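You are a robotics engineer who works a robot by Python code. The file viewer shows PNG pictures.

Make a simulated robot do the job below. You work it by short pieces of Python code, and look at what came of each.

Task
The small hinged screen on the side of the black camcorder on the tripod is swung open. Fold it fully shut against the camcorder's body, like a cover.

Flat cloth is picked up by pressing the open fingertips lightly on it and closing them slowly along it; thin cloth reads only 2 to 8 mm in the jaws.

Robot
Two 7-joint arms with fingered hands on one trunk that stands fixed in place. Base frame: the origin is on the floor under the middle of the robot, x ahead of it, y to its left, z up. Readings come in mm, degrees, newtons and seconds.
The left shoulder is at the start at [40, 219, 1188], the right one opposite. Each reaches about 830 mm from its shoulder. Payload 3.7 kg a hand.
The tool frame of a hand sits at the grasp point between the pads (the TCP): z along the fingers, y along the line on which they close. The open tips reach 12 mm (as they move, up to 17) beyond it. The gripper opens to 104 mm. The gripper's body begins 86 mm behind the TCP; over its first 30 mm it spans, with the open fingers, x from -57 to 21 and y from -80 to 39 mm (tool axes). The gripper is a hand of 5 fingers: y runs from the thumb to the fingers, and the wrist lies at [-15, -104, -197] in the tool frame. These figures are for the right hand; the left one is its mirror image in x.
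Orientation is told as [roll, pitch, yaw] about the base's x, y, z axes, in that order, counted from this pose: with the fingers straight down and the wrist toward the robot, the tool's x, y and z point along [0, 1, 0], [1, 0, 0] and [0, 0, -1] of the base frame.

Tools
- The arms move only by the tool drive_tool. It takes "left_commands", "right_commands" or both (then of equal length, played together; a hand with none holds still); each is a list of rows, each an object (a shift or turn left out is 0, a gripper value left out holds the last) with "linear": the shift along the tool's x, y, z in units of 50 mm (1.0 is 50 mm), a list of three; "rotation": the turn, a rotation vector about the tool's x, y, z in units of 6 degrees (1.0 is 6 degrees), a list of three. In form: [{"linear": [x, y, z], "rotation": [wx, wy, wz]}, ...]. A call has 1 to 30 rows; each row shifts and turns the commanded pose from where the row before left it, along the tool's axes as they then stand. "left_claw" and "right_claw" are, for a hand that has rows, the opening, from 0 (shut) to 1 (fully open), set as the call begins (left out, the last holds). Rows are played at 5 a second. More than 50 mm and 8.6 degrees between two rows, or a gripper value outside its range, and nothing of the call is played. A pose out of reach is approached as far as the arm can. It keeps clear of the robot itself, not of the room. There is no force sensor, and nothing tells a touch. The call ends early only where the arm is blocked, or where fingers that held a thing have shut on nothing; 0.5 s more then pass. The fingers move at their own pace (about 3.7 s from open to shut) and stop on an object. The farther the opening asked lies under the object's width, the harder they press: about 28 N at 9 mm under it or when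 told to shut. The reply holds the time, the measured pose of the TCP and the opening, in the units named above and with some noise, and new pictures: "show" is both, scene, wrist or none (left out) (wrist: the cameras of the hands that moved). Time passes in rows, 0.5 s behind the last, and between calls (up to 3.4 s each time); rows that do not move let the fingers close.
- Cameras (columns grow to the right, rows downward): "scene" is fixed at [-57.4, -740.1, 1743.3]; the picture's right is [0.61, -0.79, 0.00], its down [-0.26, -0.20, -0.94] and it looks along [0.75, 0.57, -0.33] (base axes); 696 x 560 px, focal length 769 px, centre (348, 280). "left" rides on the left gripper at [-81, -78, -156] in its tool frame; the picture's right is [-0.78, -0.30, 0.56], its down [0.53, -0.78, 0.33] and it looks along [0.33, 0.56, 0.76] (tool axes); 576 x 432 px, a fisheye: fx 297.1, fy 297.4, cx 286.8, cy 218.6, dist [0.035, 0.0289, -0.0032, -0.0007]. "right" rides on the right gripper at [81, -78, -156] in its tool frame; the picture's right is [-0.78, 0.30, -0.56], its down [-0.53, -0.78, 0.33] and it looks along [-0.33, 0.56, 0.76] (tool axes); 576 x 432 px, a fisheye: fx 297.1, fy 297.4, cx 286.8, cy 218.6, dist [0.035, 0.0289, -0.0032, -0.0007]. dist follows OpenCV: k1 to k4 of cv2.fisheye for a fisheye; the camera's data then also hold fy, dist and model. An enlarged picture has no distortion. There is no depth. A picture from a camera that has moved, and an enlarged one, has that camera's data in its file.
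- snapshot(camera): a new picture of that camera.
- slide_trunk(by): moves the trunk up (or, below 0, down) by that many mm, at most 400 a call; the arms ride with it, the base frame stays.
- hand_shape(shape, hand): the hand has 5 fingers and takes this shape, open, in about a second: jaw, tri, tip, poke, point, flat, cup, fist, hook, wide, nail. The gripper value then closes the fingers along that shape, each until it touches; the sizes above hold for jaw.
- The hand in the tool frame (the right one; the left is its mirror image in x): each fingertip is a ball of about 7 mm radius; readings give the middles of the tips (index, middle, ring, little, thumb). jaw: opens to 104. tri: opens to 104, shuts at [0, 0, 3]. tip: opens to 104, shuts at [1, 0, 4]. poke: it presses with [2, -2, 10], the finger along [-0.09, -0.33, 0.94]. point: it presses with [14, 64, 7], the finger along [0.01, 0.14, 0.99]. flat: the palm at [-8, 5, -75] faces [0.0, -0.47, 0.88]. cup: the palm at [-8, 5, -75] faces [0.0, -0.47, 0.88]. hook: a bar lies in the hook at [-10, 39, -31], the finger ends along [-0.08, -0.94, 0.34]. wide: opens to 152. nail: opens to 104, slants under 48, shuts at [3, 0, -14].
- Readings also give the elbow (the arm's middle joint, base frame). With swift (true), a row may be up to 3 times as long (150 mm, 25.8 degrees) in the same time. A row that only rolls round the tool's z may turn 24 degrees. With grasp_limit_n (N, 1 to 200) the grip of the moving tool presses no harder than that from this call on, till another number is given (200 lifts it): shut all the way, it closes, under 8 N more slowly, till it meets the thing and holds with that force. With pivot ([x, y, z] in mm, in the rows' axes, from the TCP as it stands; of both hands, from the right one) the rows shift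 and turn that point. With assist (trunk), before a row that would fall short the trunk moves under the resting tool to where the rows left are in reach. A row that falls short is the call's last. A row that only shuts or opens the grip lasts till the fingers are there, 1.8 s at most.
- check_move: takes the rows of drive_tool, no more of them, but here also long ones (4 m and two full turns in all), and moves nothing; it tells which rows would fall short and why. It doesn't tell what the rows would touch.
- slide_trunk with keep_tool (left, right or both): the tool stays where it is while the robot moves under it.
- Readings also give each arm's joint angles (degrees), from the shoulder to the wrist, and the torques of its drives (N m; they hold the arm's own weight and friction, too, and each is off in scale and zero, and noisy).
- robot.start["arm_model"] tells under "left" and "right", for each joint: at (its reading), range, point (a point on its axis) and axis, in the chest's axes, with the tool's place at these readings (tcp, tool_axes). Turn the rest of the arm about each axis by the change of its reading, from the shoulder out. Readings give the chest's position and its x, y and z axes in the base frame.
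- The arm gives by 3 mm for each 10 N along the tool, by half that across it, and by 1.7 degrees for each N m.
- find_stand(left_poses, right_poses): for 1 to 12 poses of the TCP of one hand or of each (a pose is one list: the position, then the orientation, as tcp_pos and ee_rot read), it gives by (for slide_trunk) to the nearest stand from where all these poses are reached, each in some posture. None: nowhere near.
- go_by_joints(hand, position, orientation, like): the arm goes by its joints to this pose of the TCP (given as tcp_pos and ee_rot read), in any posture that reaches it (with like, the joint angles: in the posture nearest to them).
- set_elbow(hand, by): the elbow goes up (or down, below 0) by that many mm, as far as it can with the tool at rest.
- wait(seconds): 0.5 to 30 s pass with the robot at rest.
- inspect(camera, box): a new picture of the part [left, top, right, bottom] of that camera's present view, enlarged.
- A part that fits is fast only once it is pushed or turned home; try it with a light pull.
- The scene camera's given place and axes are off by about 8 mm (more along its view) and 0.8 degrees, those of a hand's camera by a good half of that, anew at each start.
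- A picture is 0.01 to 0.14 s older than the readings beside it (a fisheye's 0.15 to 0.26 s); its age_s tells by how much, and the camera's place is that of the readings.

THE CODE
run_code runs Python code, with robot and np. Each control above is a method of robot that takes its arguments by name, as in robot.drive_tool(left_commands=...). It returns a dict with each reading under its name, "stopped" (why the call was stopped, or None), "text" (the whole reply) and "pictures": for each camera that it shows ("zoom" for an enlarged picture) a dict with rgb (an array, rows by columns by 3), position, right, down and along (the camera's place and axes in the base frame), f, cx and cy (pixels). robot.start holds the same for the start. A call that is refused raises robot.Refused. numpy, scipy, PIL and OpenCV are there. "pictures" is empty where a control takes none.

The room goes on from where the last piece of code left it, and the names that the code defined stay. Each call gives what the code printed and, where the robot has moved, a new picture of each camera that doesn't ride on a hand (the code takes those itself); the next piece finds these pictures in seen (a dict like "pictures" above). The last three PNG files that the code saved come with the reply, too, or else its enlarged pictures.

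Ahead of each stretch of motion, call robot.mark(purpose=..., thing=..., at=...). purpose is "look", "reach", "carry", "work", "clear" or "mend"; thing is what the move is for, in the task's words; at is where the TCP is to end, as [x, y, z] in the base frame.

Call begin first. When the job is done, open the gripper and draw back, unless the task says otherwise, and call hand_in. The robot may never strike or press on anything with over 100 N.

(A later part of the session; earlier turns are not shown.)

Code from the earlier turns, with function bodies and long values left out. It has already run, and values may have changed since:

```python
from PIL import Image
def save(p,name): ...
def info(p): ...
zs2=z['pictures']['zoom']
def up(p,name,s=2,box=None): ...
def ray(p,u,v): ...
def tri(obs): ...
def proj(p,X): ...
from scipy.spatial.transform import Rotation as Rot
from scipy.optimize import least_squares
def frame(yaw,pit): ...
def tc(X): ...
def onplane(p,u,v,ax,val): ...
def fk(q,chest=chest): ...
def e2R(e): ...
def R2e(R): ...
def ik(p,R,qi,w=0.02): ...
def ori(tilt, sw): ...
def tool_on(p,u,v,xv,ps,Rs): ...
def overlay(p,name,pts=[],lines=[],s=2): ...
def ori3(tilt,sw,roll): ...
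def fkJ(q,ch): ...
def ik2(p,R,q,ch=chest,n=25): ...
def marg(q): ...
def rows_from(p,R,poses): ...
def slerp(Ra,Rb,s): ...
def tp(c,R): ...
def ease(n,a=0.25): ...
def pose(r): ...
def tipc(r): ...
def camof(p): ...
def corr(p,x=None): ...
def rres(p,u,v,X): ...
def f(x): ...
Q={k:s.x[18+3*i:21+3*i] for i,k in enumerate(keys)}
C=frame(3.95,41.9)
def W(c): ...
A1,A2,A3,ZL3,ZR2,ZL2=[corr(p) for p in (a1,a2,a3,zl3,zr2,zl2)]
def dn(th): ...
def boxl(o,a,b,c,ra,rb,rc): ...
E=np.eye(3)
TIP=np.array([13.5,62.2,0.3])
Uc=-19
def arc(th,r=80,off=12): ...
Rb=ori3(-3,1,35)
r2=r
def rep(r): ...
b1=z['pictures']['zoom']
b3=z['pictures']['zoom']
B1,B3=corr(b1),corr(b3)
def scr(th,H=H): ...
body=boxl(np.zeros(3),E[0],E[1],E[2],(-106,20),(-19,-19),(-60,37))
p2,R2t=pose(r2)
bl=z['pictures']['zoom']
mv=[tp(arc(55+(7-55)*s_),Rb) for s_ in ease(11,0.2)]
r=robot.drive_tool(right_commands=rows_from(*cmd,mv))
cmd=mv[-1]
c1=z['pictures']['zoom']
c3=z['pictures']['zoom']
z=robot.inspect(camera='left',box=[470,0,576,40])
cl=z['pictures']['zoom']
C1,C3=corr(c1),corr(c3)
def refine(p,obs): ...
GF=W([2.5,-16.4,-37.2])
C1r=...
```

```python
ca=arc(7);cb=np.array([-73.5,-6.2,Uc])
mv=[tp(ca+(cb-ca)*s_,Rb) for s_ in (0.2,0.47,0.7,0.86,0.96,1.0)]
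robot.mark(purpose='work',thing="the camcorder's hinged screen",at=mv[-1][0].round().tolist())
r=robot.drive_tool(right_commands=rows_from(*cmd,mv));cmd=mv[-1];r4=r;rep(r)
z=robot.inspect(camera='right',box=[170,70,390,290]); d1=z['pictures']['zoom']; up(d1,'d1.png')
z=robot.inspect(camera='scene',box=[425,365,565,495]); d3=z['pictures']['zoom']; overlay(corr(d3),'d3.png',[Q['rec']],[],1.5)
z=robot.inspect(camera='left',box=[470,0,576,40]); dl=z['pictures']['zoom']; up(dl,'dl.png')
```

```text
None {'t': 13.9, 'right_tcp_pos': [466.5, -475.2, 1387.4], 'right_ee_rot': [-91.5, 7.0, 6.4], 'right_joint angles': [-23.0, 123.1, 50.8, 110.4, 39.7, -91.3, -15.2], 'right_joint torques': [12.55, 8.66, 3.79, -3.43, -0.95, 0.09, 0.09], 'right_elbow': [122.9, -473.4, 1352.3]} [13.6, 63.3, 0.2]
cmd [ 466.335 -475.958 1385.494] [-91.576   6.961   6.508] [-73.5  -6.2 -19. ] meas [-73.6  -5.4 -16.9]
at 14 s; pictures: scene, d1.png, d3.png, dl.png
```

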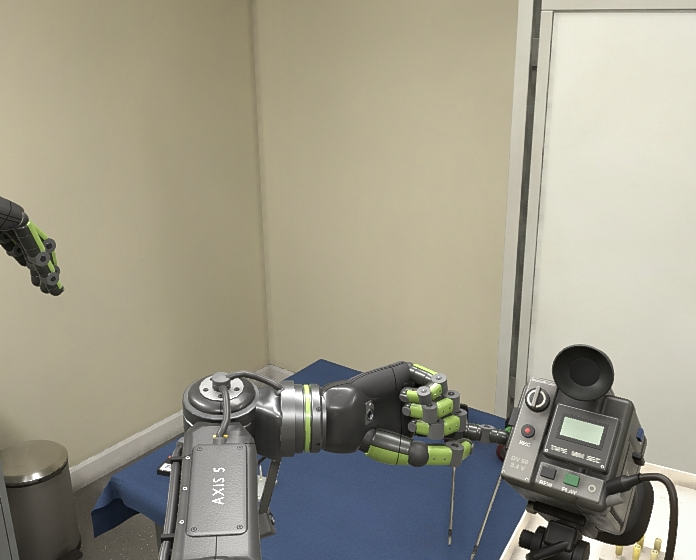

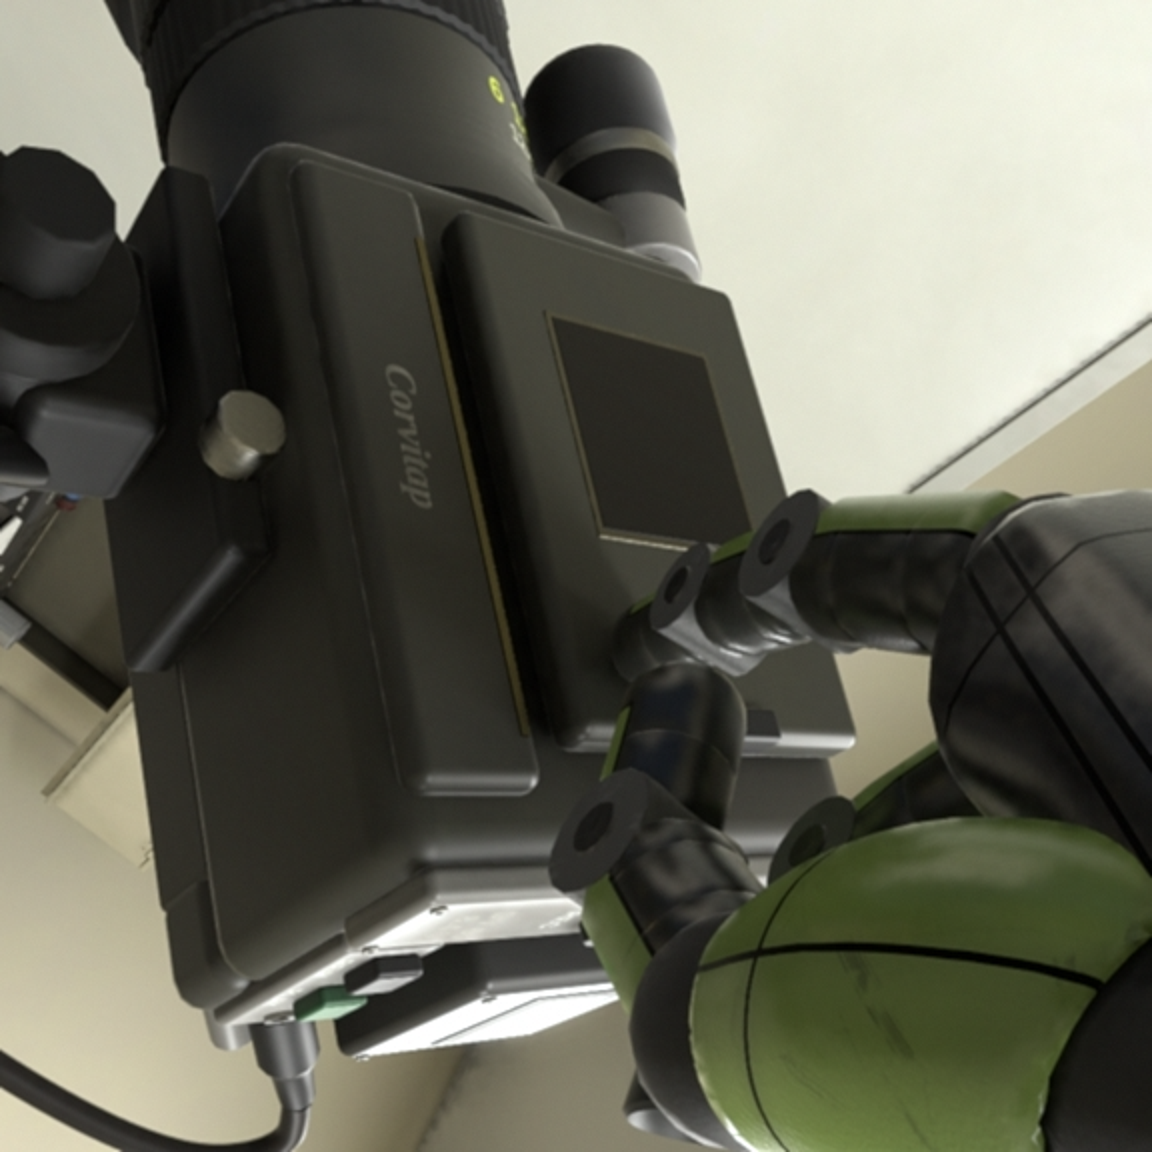

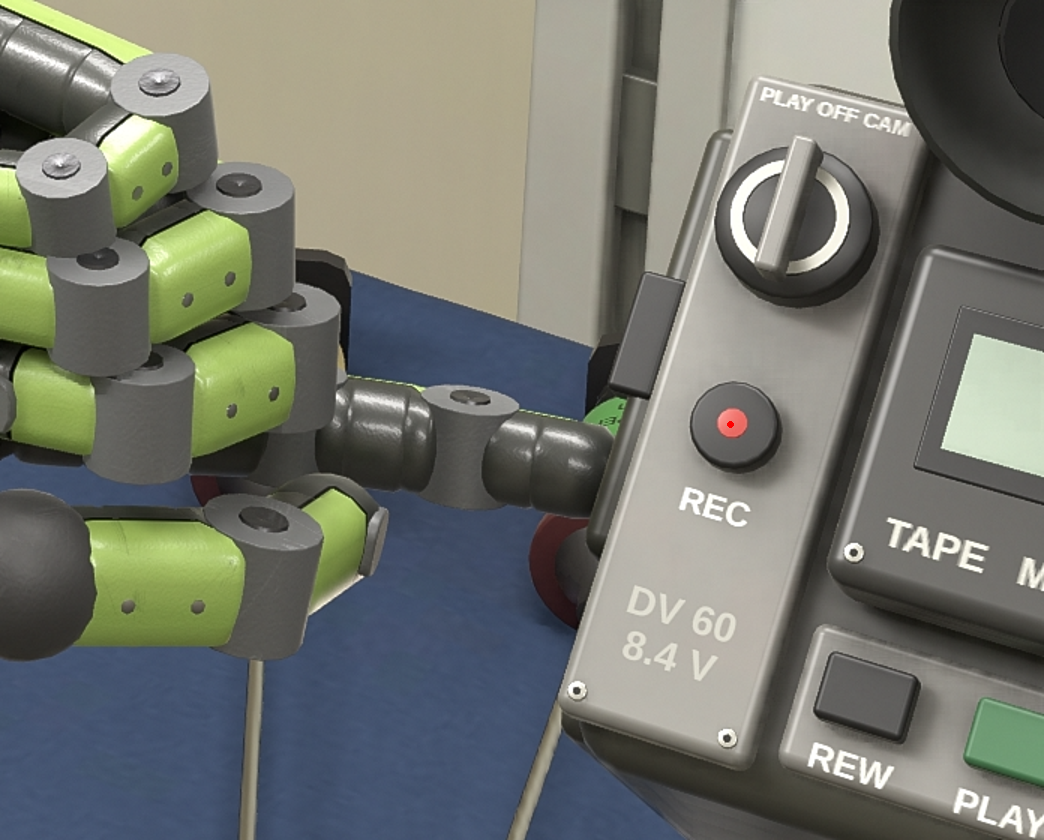

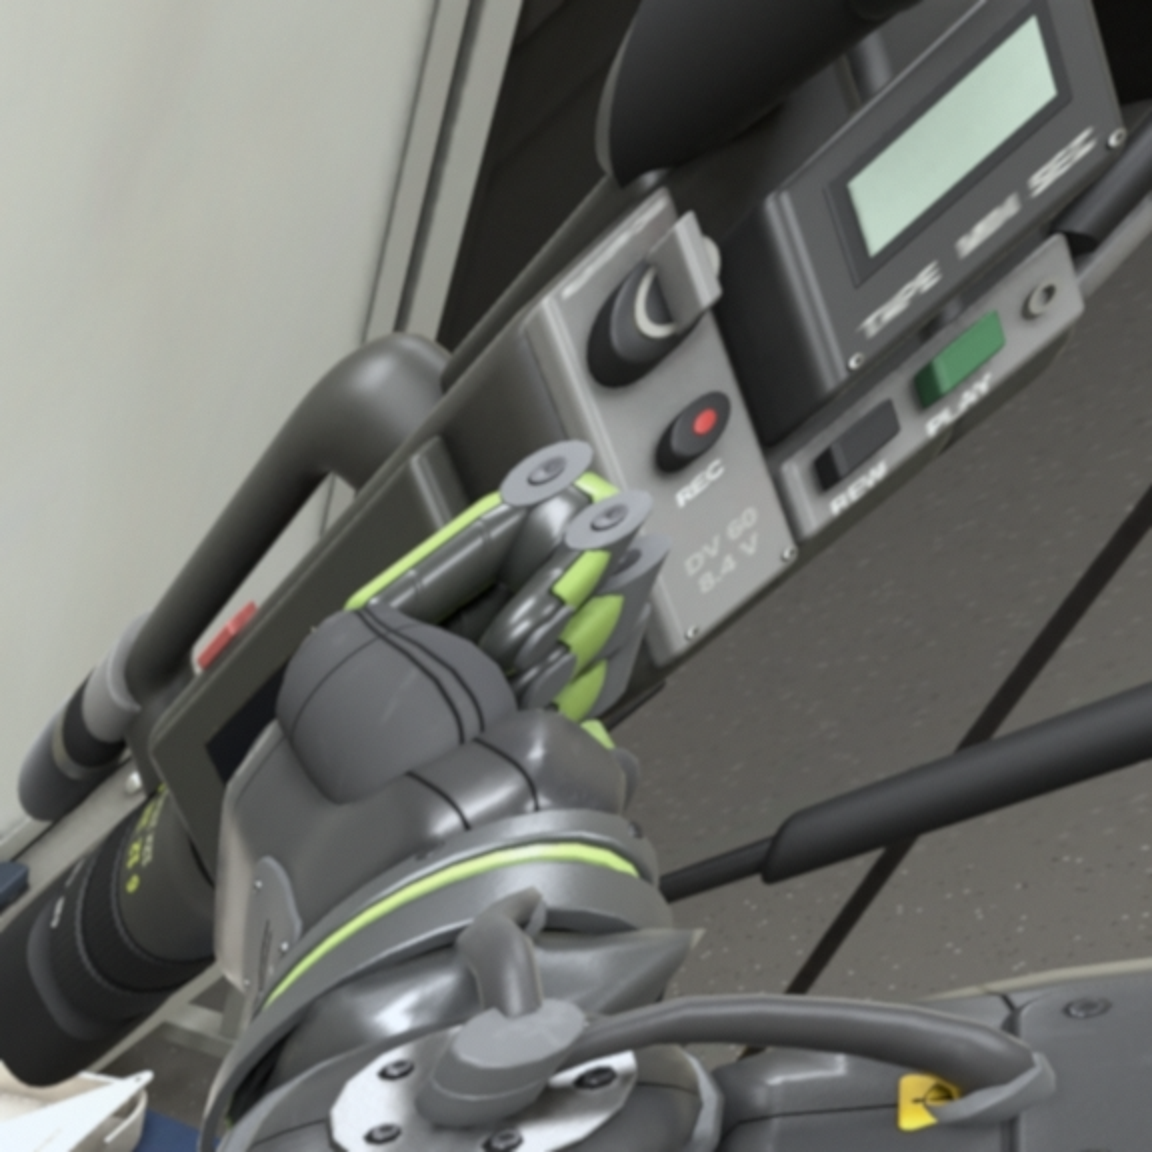

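```python
import cv2
D1=corr(d1)
D1r=refine(D1,[(525/2,736/2,Q['goldrear']),(421/2,239/2,GF),(399/2,366/2,Q['logoC']),(251/2,424/2,Q['knob']),(438/2,910/2,Q['scr1']),(488/2,998/2,Q['scr3']),(364/2,1058/2,Q['scr4'])])
print('outer top edge',onplane(D1r,730/2,298/2,2,31.5),onplane(D1r,855/2,733/2,2,31.5))
print('badge edge now',onplane(D1r,545/2,312/2,2,-15),onplane(D1r,601/2,539/2,2,-15))
print('badge edge before',onplane(C1r,513/2,356/2,2,-15),onplane(C1r,589/2,550/2,2,-15))
g=lambda p:cv2.cvtColor(p['rgb'],cv2.COLOR_RGB2GRAY)[250:540,470:690].astype(np.float32)
for p in (b3,c3,d3): print(cv2.phaseCorrelate(g(zs2),g(p)))
z=robot.inspect(camera='right',box=[235,110,345,230]); e1=z['pictures']['zoom']
im=(np.clip(e1['rgb']/110.,0,1)**0.7*255).astype(np.uint8);Image.fromarray(im).resize((1152,1152),Image.BICUBIC).save('e1.png')
z=robot.inspect(camera='right',box=[258,190,298,230]); e2=z['pictures']['zoom']
im=(np.clip(e2['rgb']/130.,0,1)**0.7*255).astype(np.uint8);Image.fromarray(im).resize((864,864),Image.BICUBIC).save('e2.png')
```

```text
refine [-2.302  0.053  1.23 ] [-0.157  0.003 -0.087] 5.085656206009432
outer top edge [ 5.423 -9.976 31.5  ] [-87.885 -10.067  31.5  ]
badge edge now [ -7.896 -13.531 -15.   ] [-53.164 -13.341 -15.   ]
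badge edge before [ -7.104  -9.984 -15.   ] [-51.307  -2.201 -15.   ]
((0.7239853536461283, -0.2817011780866494), 1.0266131881148728)
((1.1861301737632317, -0.9861928497623467), 1.0190072982222946)
((1.311022139814952, -1.3761788462402933), 1.0596796691894532)
at 14 s; pictures: e1.png, e2.png
```

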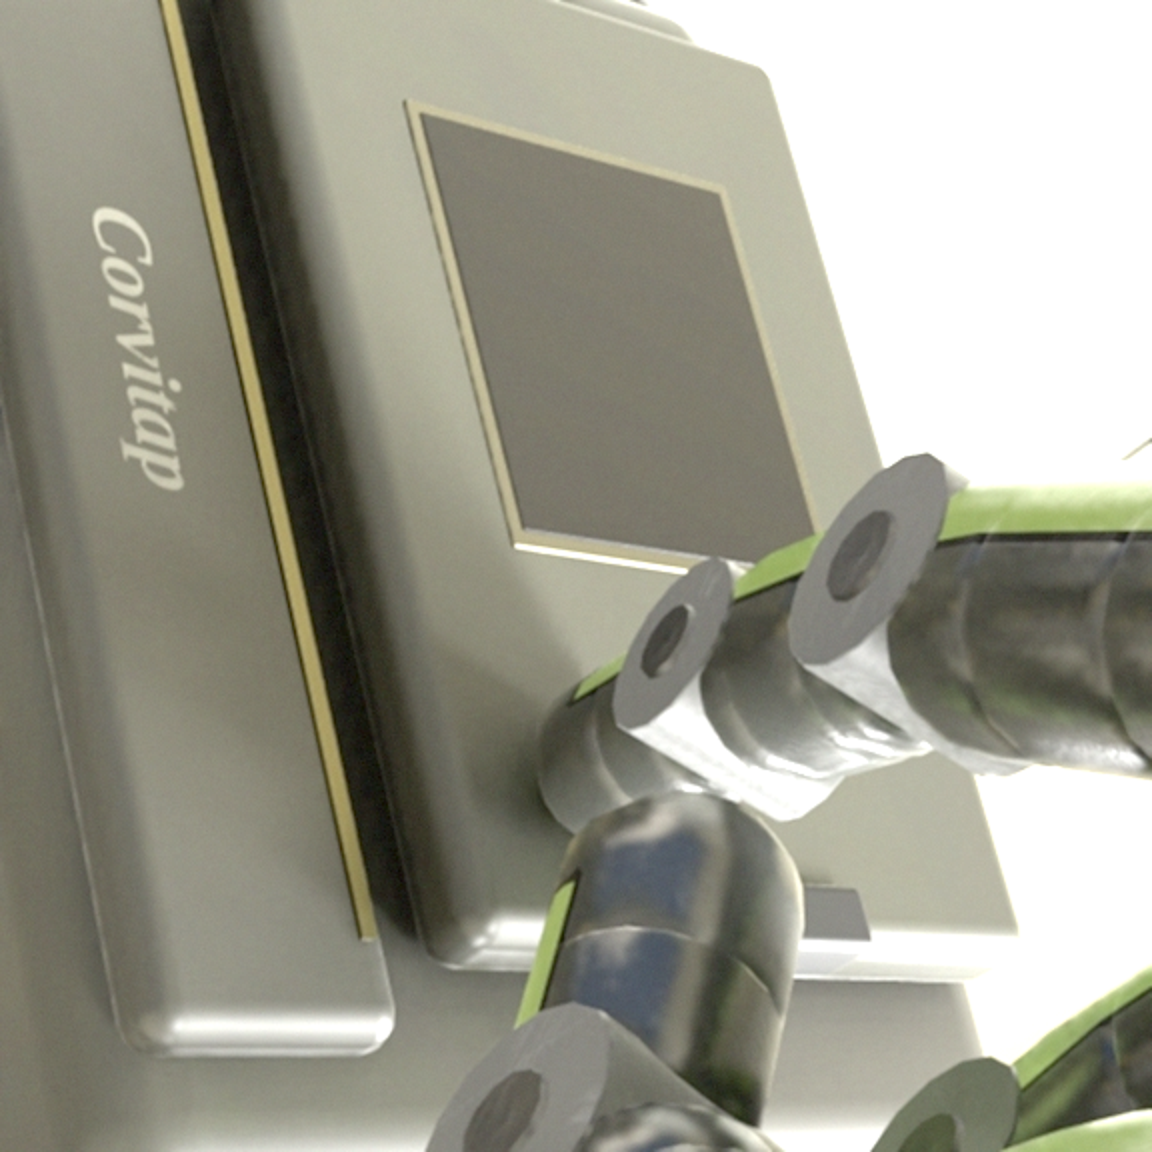

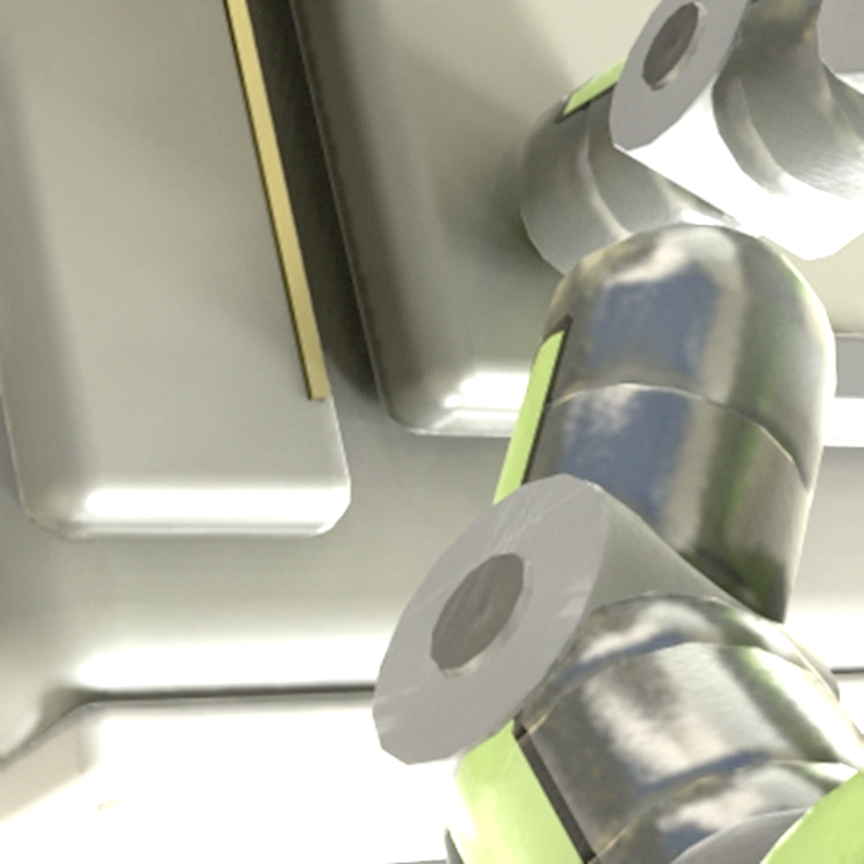

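```python
mv=[tp(cb+np.array([0,-1.5*s_,0]),Rb) for s_ in (0.5,1.0)]
robot.mark(purpose='work',thing="the camcorder's hinged screen",at=mv[-1][0].round().tolist())
r=robot.drive_tool(right_commands=rows_from(*cmd,mv));cmd=mv[-1];r5=r;rep(r)
z=robot.inspect(camera='scene',box=[425,365,565,495]); f3=z['pictures']['zoom']; overlay(corr(f3),'f3.png',[Q['rec']],[],1.5)
print(cv2.phaseCorrelate(g(zs2),g(f3)))
z=robot.inspect(camera='right',box=[235,110,345,230]); f1=z['pictures']['zoom']
im=(np.clip(f1['rgb']/110.,0,1)**0.7*255).astype(np.uint8);Image.fromarray(im).resize((1152,1152),Image.BICUBIC).save('f1.png')
Image.fromarray(np.vstack([p['rgb'][160:280,390:510] for p in (d3,f3)])).resize((600,1200),Image.BICUBIC).save('cmp.png')
```

```text
None {'t': 14.3, 'right_tcp_pos': [467.4, -476.9, 1387.6], 'right_ee_rot': [-91.5, 6.9, 6.4], 'right_joint angles': [-22.9, 122.9, 50.7, 110.4, 39.6, -91.2, -15.3], 'right_joint torques': [12.67, 8.57, 3.8, -3.52, -0.92, 0.2, 0.01], 'right_elbow': [123.4, -476.6, 1353.0]} [13.6, 63.3, 0.2]
cmd [ 466.438 -477.455 1385.494] [-91.576   6.961   6.508] [-73.5  -7.7 -19. ] meas [-73.2  -7.2 -16.2]
((1.3563806223080377, -1.5388542964457486), 1.0539551445855035)
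at 15 s; pictures: scene, f3.png, f1.png, cmp.png
```

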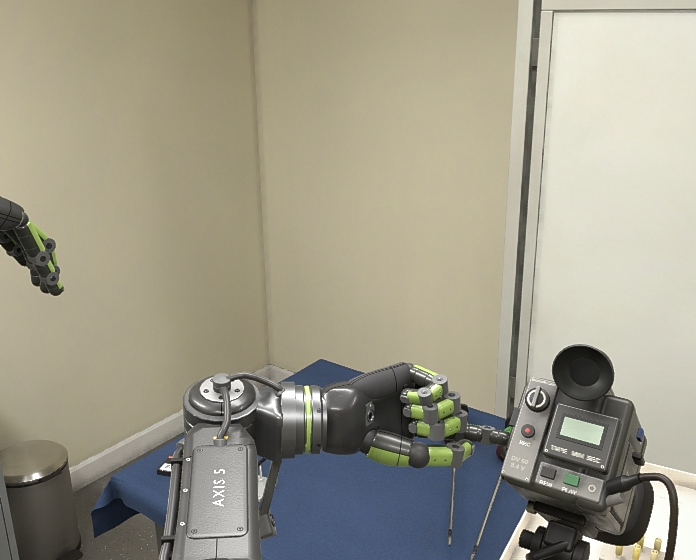

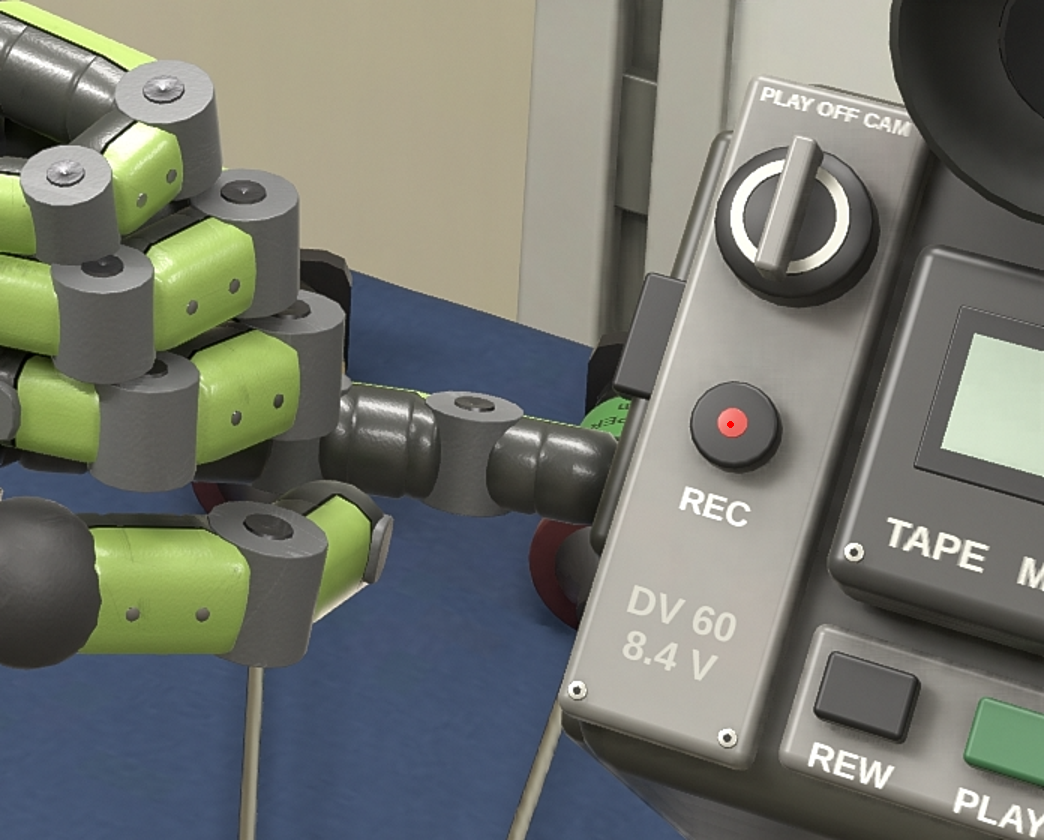

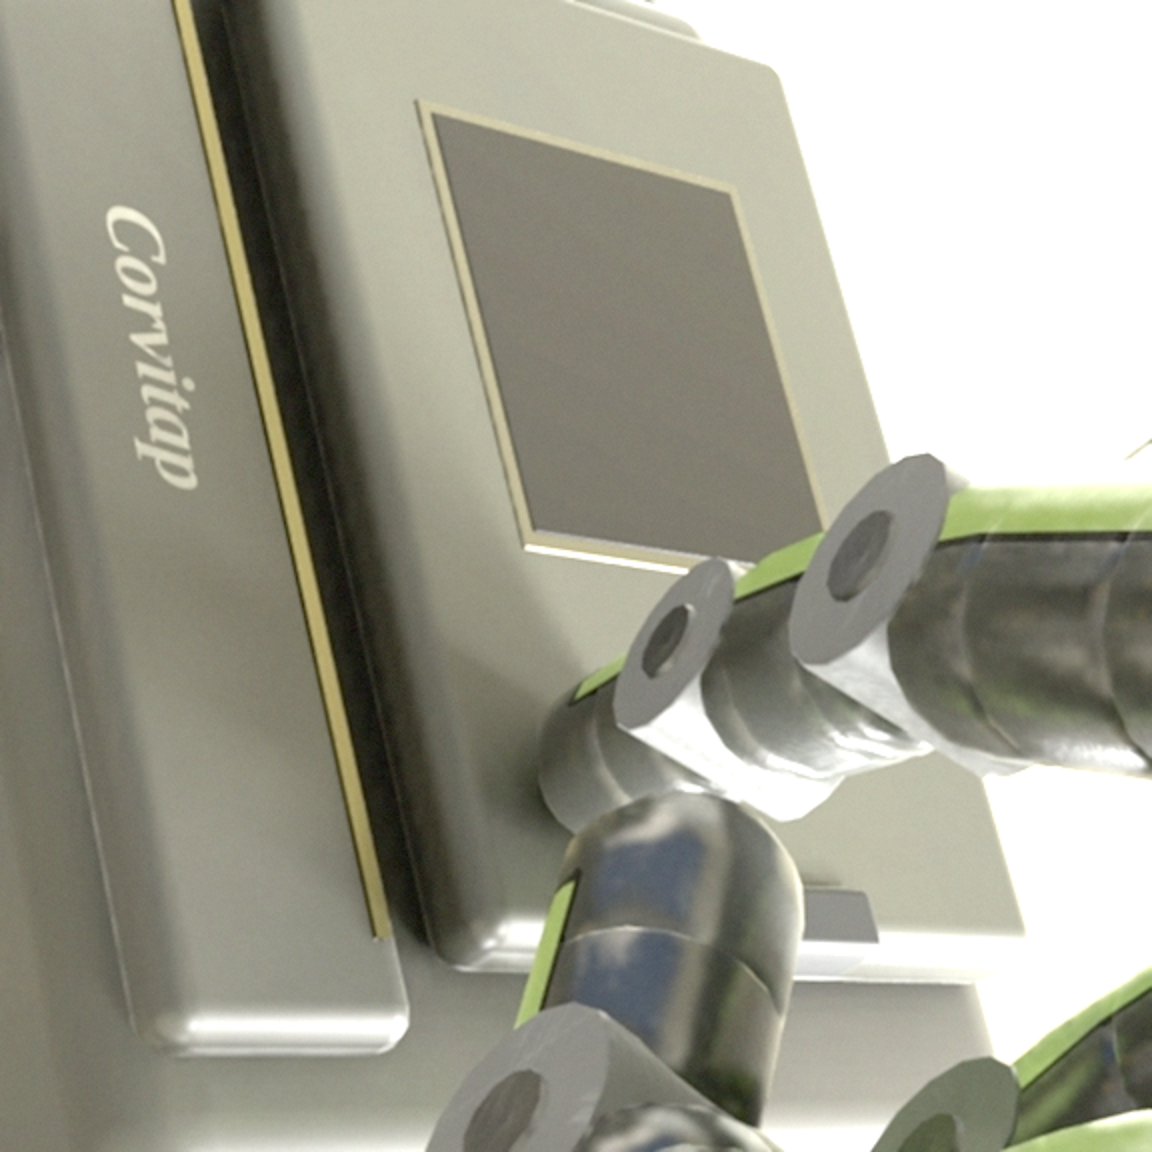

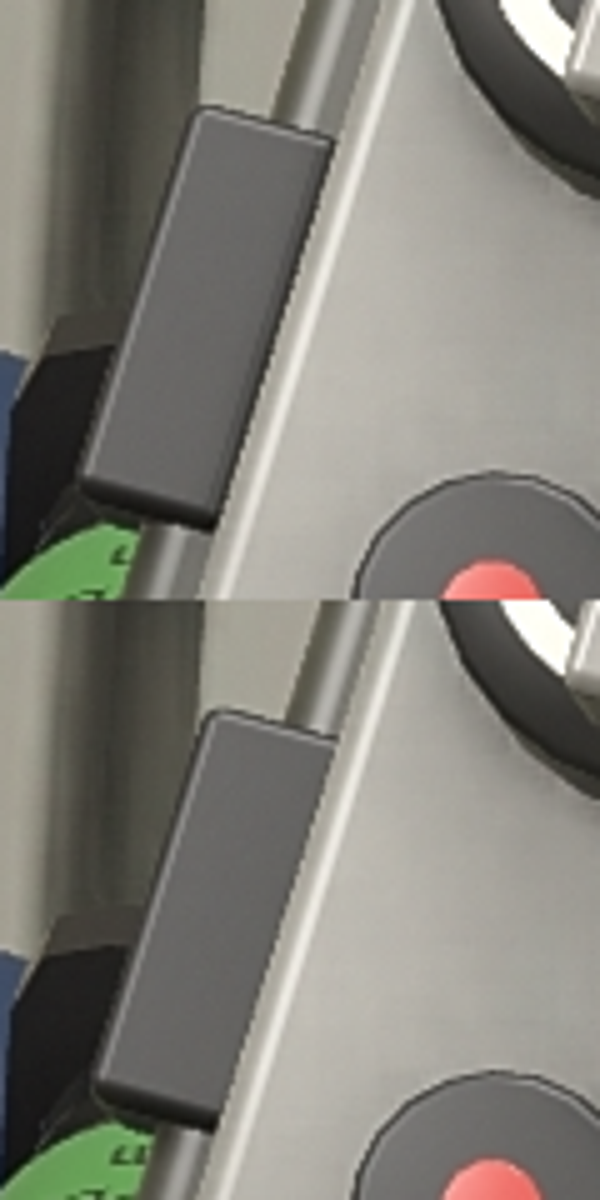

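```python
from scipy.ndimage import map_coordinates,gaussian_filter1d
def fitline(p,a,b,sign,w=4):
    G=cv2.cvtColor(p['rgb'],cv2.COLOR_RGB2GRAY).astype(float);a=np.array(a)/2.;b=np.array(b)/2.
    for it in range(2):
        t=(b-a)/np.linalg.norm(b-a);nn=np.array([t[1],-t[0]]);ss=np.arange(-w-2,w+2.01,0.1);pts=[]
        for s_ in np.linspace(0,1,80):
            c=a+(b-a)*s_;pr=sum(map_coordinates(G,[c[1]+k*t[1]+ss*nn[1]-.5,c[0]+k*t[0]+ss*nn[0]-.5],order=1,mode='nearest') for k in (-1,0,1))
            dd=gaussian_filter1d(pr,6,order=1)*sign;dd[np.abs(ss)>w]=-1e9;pts.append(c+nn*ss[dd.argmax()])
        pts=np.array(pts);vx,vy,x0,y0=cv2.fitLine(pts.astype(np.float32),cv2.DIST_HUBER,0.3,0.001,0.001).ravel();v=np.array([vx,vy]);o=np.array([x0,y0])
        a=o+v*((a-o)@v);b=o+v*((b-o)@v);w=1.5
    m=np.cross(ray(p,*a)[1],ray(p,*b)[1]);return C.T@m/np.linalg.norm(m),np.std((pts-o)@np.array([vy,-vx]))
def ang(p,gold,lines):
    p=corr(p);mg,e=fitline(p,*gold);ms=[fitline(p,*l) for l in lines];print([round(x[1],2) for x in ms],round(e,2))
    d=np.linalg.svd(np.array([m for m,_ in ms]))[2][-1];d*=-np.sign(d[0]);print('d',d,'mg',mg,'angle',np.degrees(mg@d/mg[1]))
    print('per line (U=0):',[round(np.degrees(m[0]/m[1]),2) for m,_ in ms],'gold',np.degrees(mg[0]/mg[1]))
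ang(e1,((184,20),(372,920),-1),[((423,125),(520,520),-1),((775,90),(880,450),1),((973,785),(1014,925),1),((722,205),(810,520),1)])
ang(f1,((197,20),(387,920),-1),[((434,125),(531,520),-1),((785,90),(888,450),1),((983,785),(1023,925),1),((732,205),(820,520),1)])
```

```text
[np.float64(0.02), np.float64(0.03), np.float64(0.04), np.float64(0.04)] 0.09
d [-1.     0.     0.001] mg [ 0.003 -0.619 -0.785] angle 0.3612522495176369
per line (U=0): [np.float64(0.09), np.float64(0.08), np.float64(0.08), np.float64(0.05)] gold -0.26096513949389033
[np.float64(0.02), np.float64(0.01), np.float64(0.04), np.float64(0.04)] 0.08
d [-1.    -0.008  0.005] mg [ 0.002 -0.625 -0.781] angle 0.06637306431743414
per line (U=0): [np.float64(-0.21), np.float64(-0.23), np.float64(-0.34), np.float64(-0.27)] gold -0.22415526515760775
at 15 s; pictures: none, as the robot has not moved
```

```python
ca=tc(cmd[0]+cmd[1]@TIP);ce=np.array([-100,105,-30.])
mv=[tp(ca+(ce-ca)*s_,Rb) for s_ in ease(9,0.3)]
rows=rows_from(*cmd,mv);ck=robot.check_move(right_commands=rows)['text'];print(ck)
if 'every row is in reach' in ck:
    robot.mark(purpose='clear',thing="the camcorder's hinged screen",at=mv[-1][0].round().tolist())
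    r=robot.drive_tool(right_commands=rows,right_claw=1.0,show='wrist');cmd=mv[-1];rep(r);up(r['pictures']['right'],'r6.png')
    z=robot.inspect(camera='right',box=[180,90,330,240]); h1=z['pictures']['zoom']
    im=(np.clip(h1['rgb']/150.,0,1)**0.8*255).astype(np.uint8);Image.fromarray(im).resize((1152,1152),Image.BICUBIC).save('h1.png')
    z=robot.inspect(camera='scene',box=[425,365,565,495]); h3=z['pictures']['zoom'];print(cv2.phaseCorrelate(g(zs2),g(h3)))
    Image.fromarray(np.vstack([p['rgb'][160:280,390:510] for p in (f3,h3)])).resize((600,1200),Image.BICUBIC).save('cmp.png')
```

```text
every row is in reach
right fingertips at the last pose, as now bent (base frame): [[493.0, -360.0, 1375.0], [420.0, -310.0, 1406.0], [418.0, -304.0, 1421.0], [419.0, -299.0, 1433.0], [458.0, -337.0, 1374.0]]
None {'t': 16.6, 'right_tcp_pos': [432.3, -366.0, 1396.0], 'right_ee_rot': [-91.5, 7.0, 6.4], 'right_joint angles': [-23.1, 136.7, 58.0, 116.4, 51.3, -105.7, -5.4], 'right_joint torques': [12.27, 5.89, 3.22, -5.06, -0.86, -0.14, 0.08], 'right_elbow': [139.3, -423.6, 1407.9]} [13.6, 63.3, 0.2]
cmd [ 431.668 -366.887 1395.004] [-91.576   6.961   6.508] [-100.  105.  -30.] meas [-99.2 105.9 -28.3]
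((1.423139513133151, -1.6342036193672982), 1.0543429547345198)
at 17 s; pictures: scene, r6.png, h1.png, cmp.png
```

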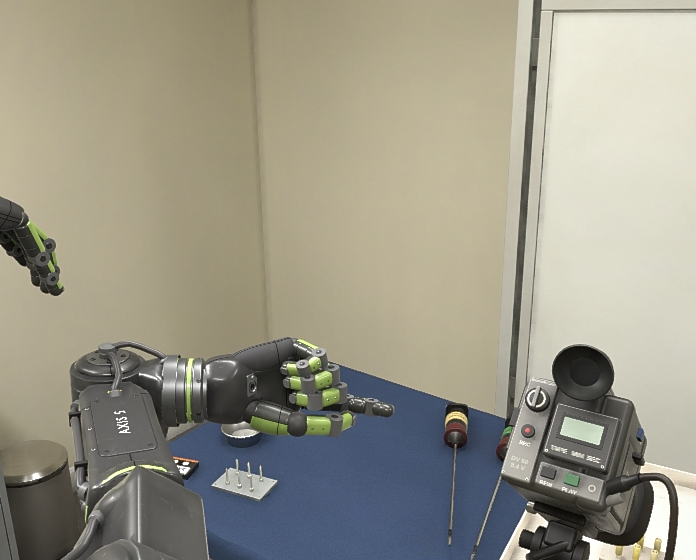

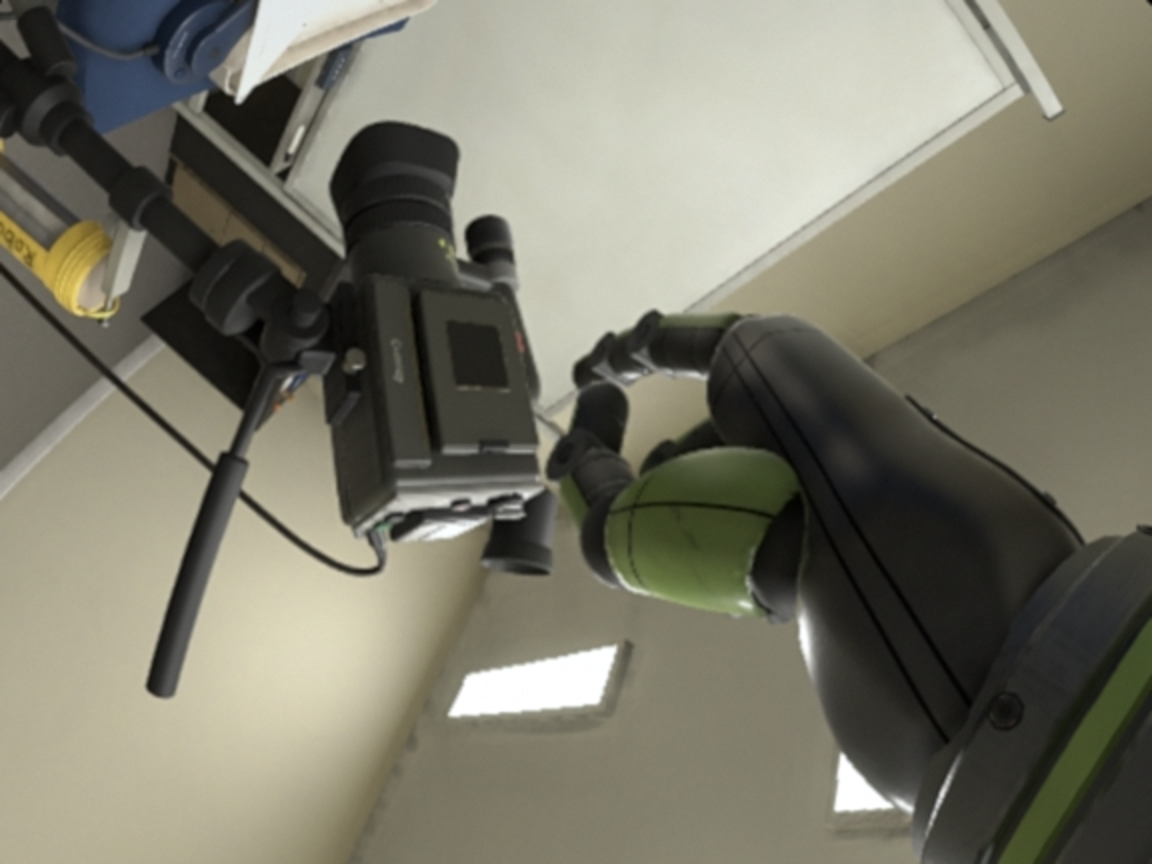

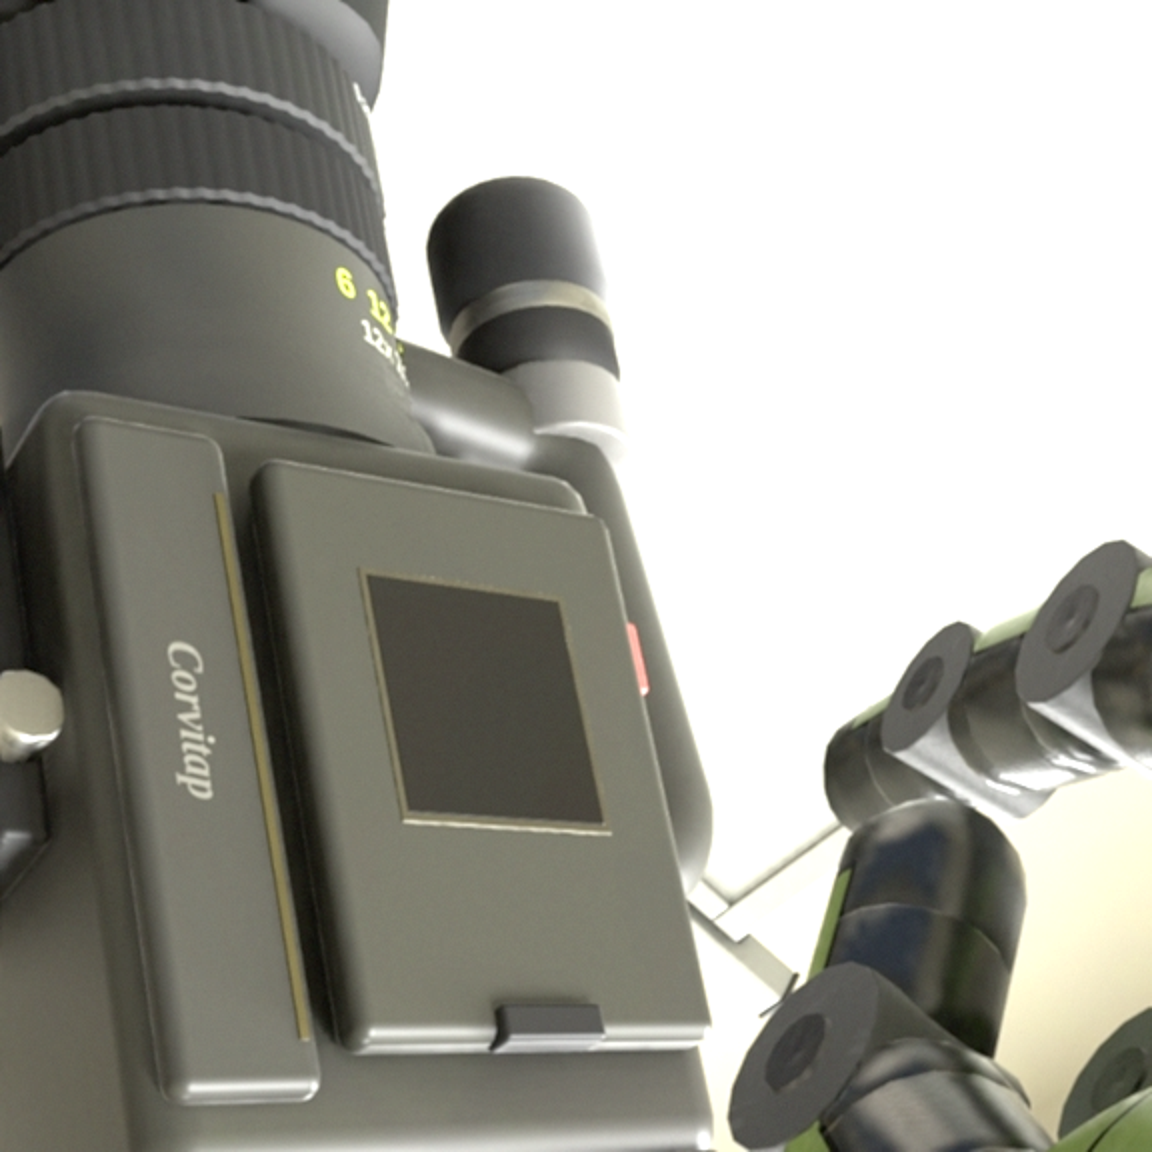

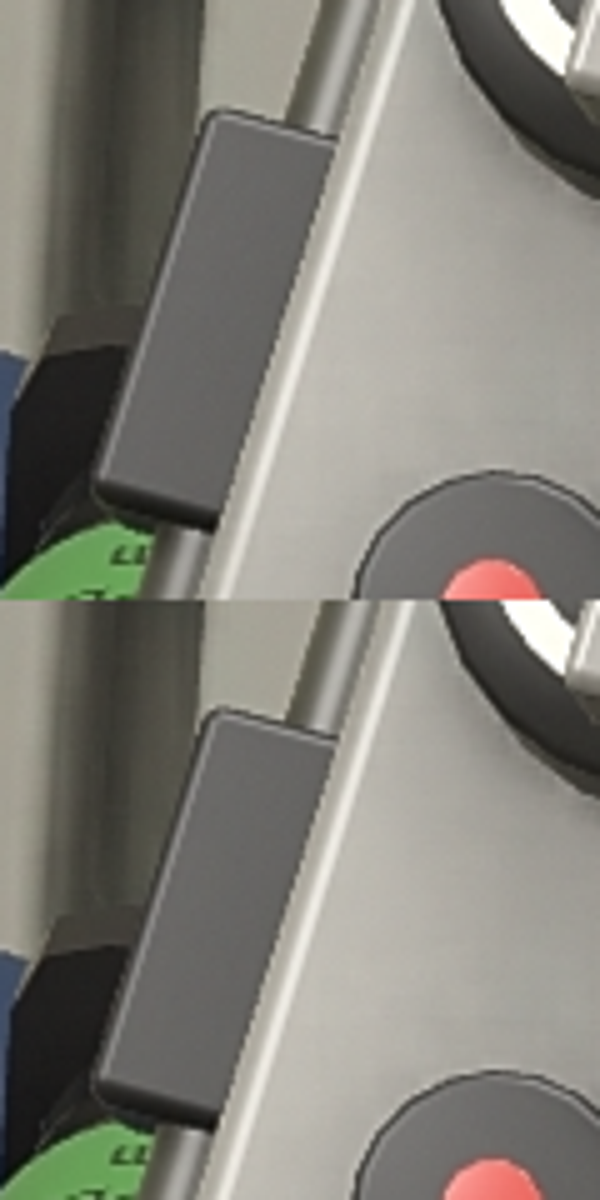

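Request:
hand_in()

```text
Handed in.
```

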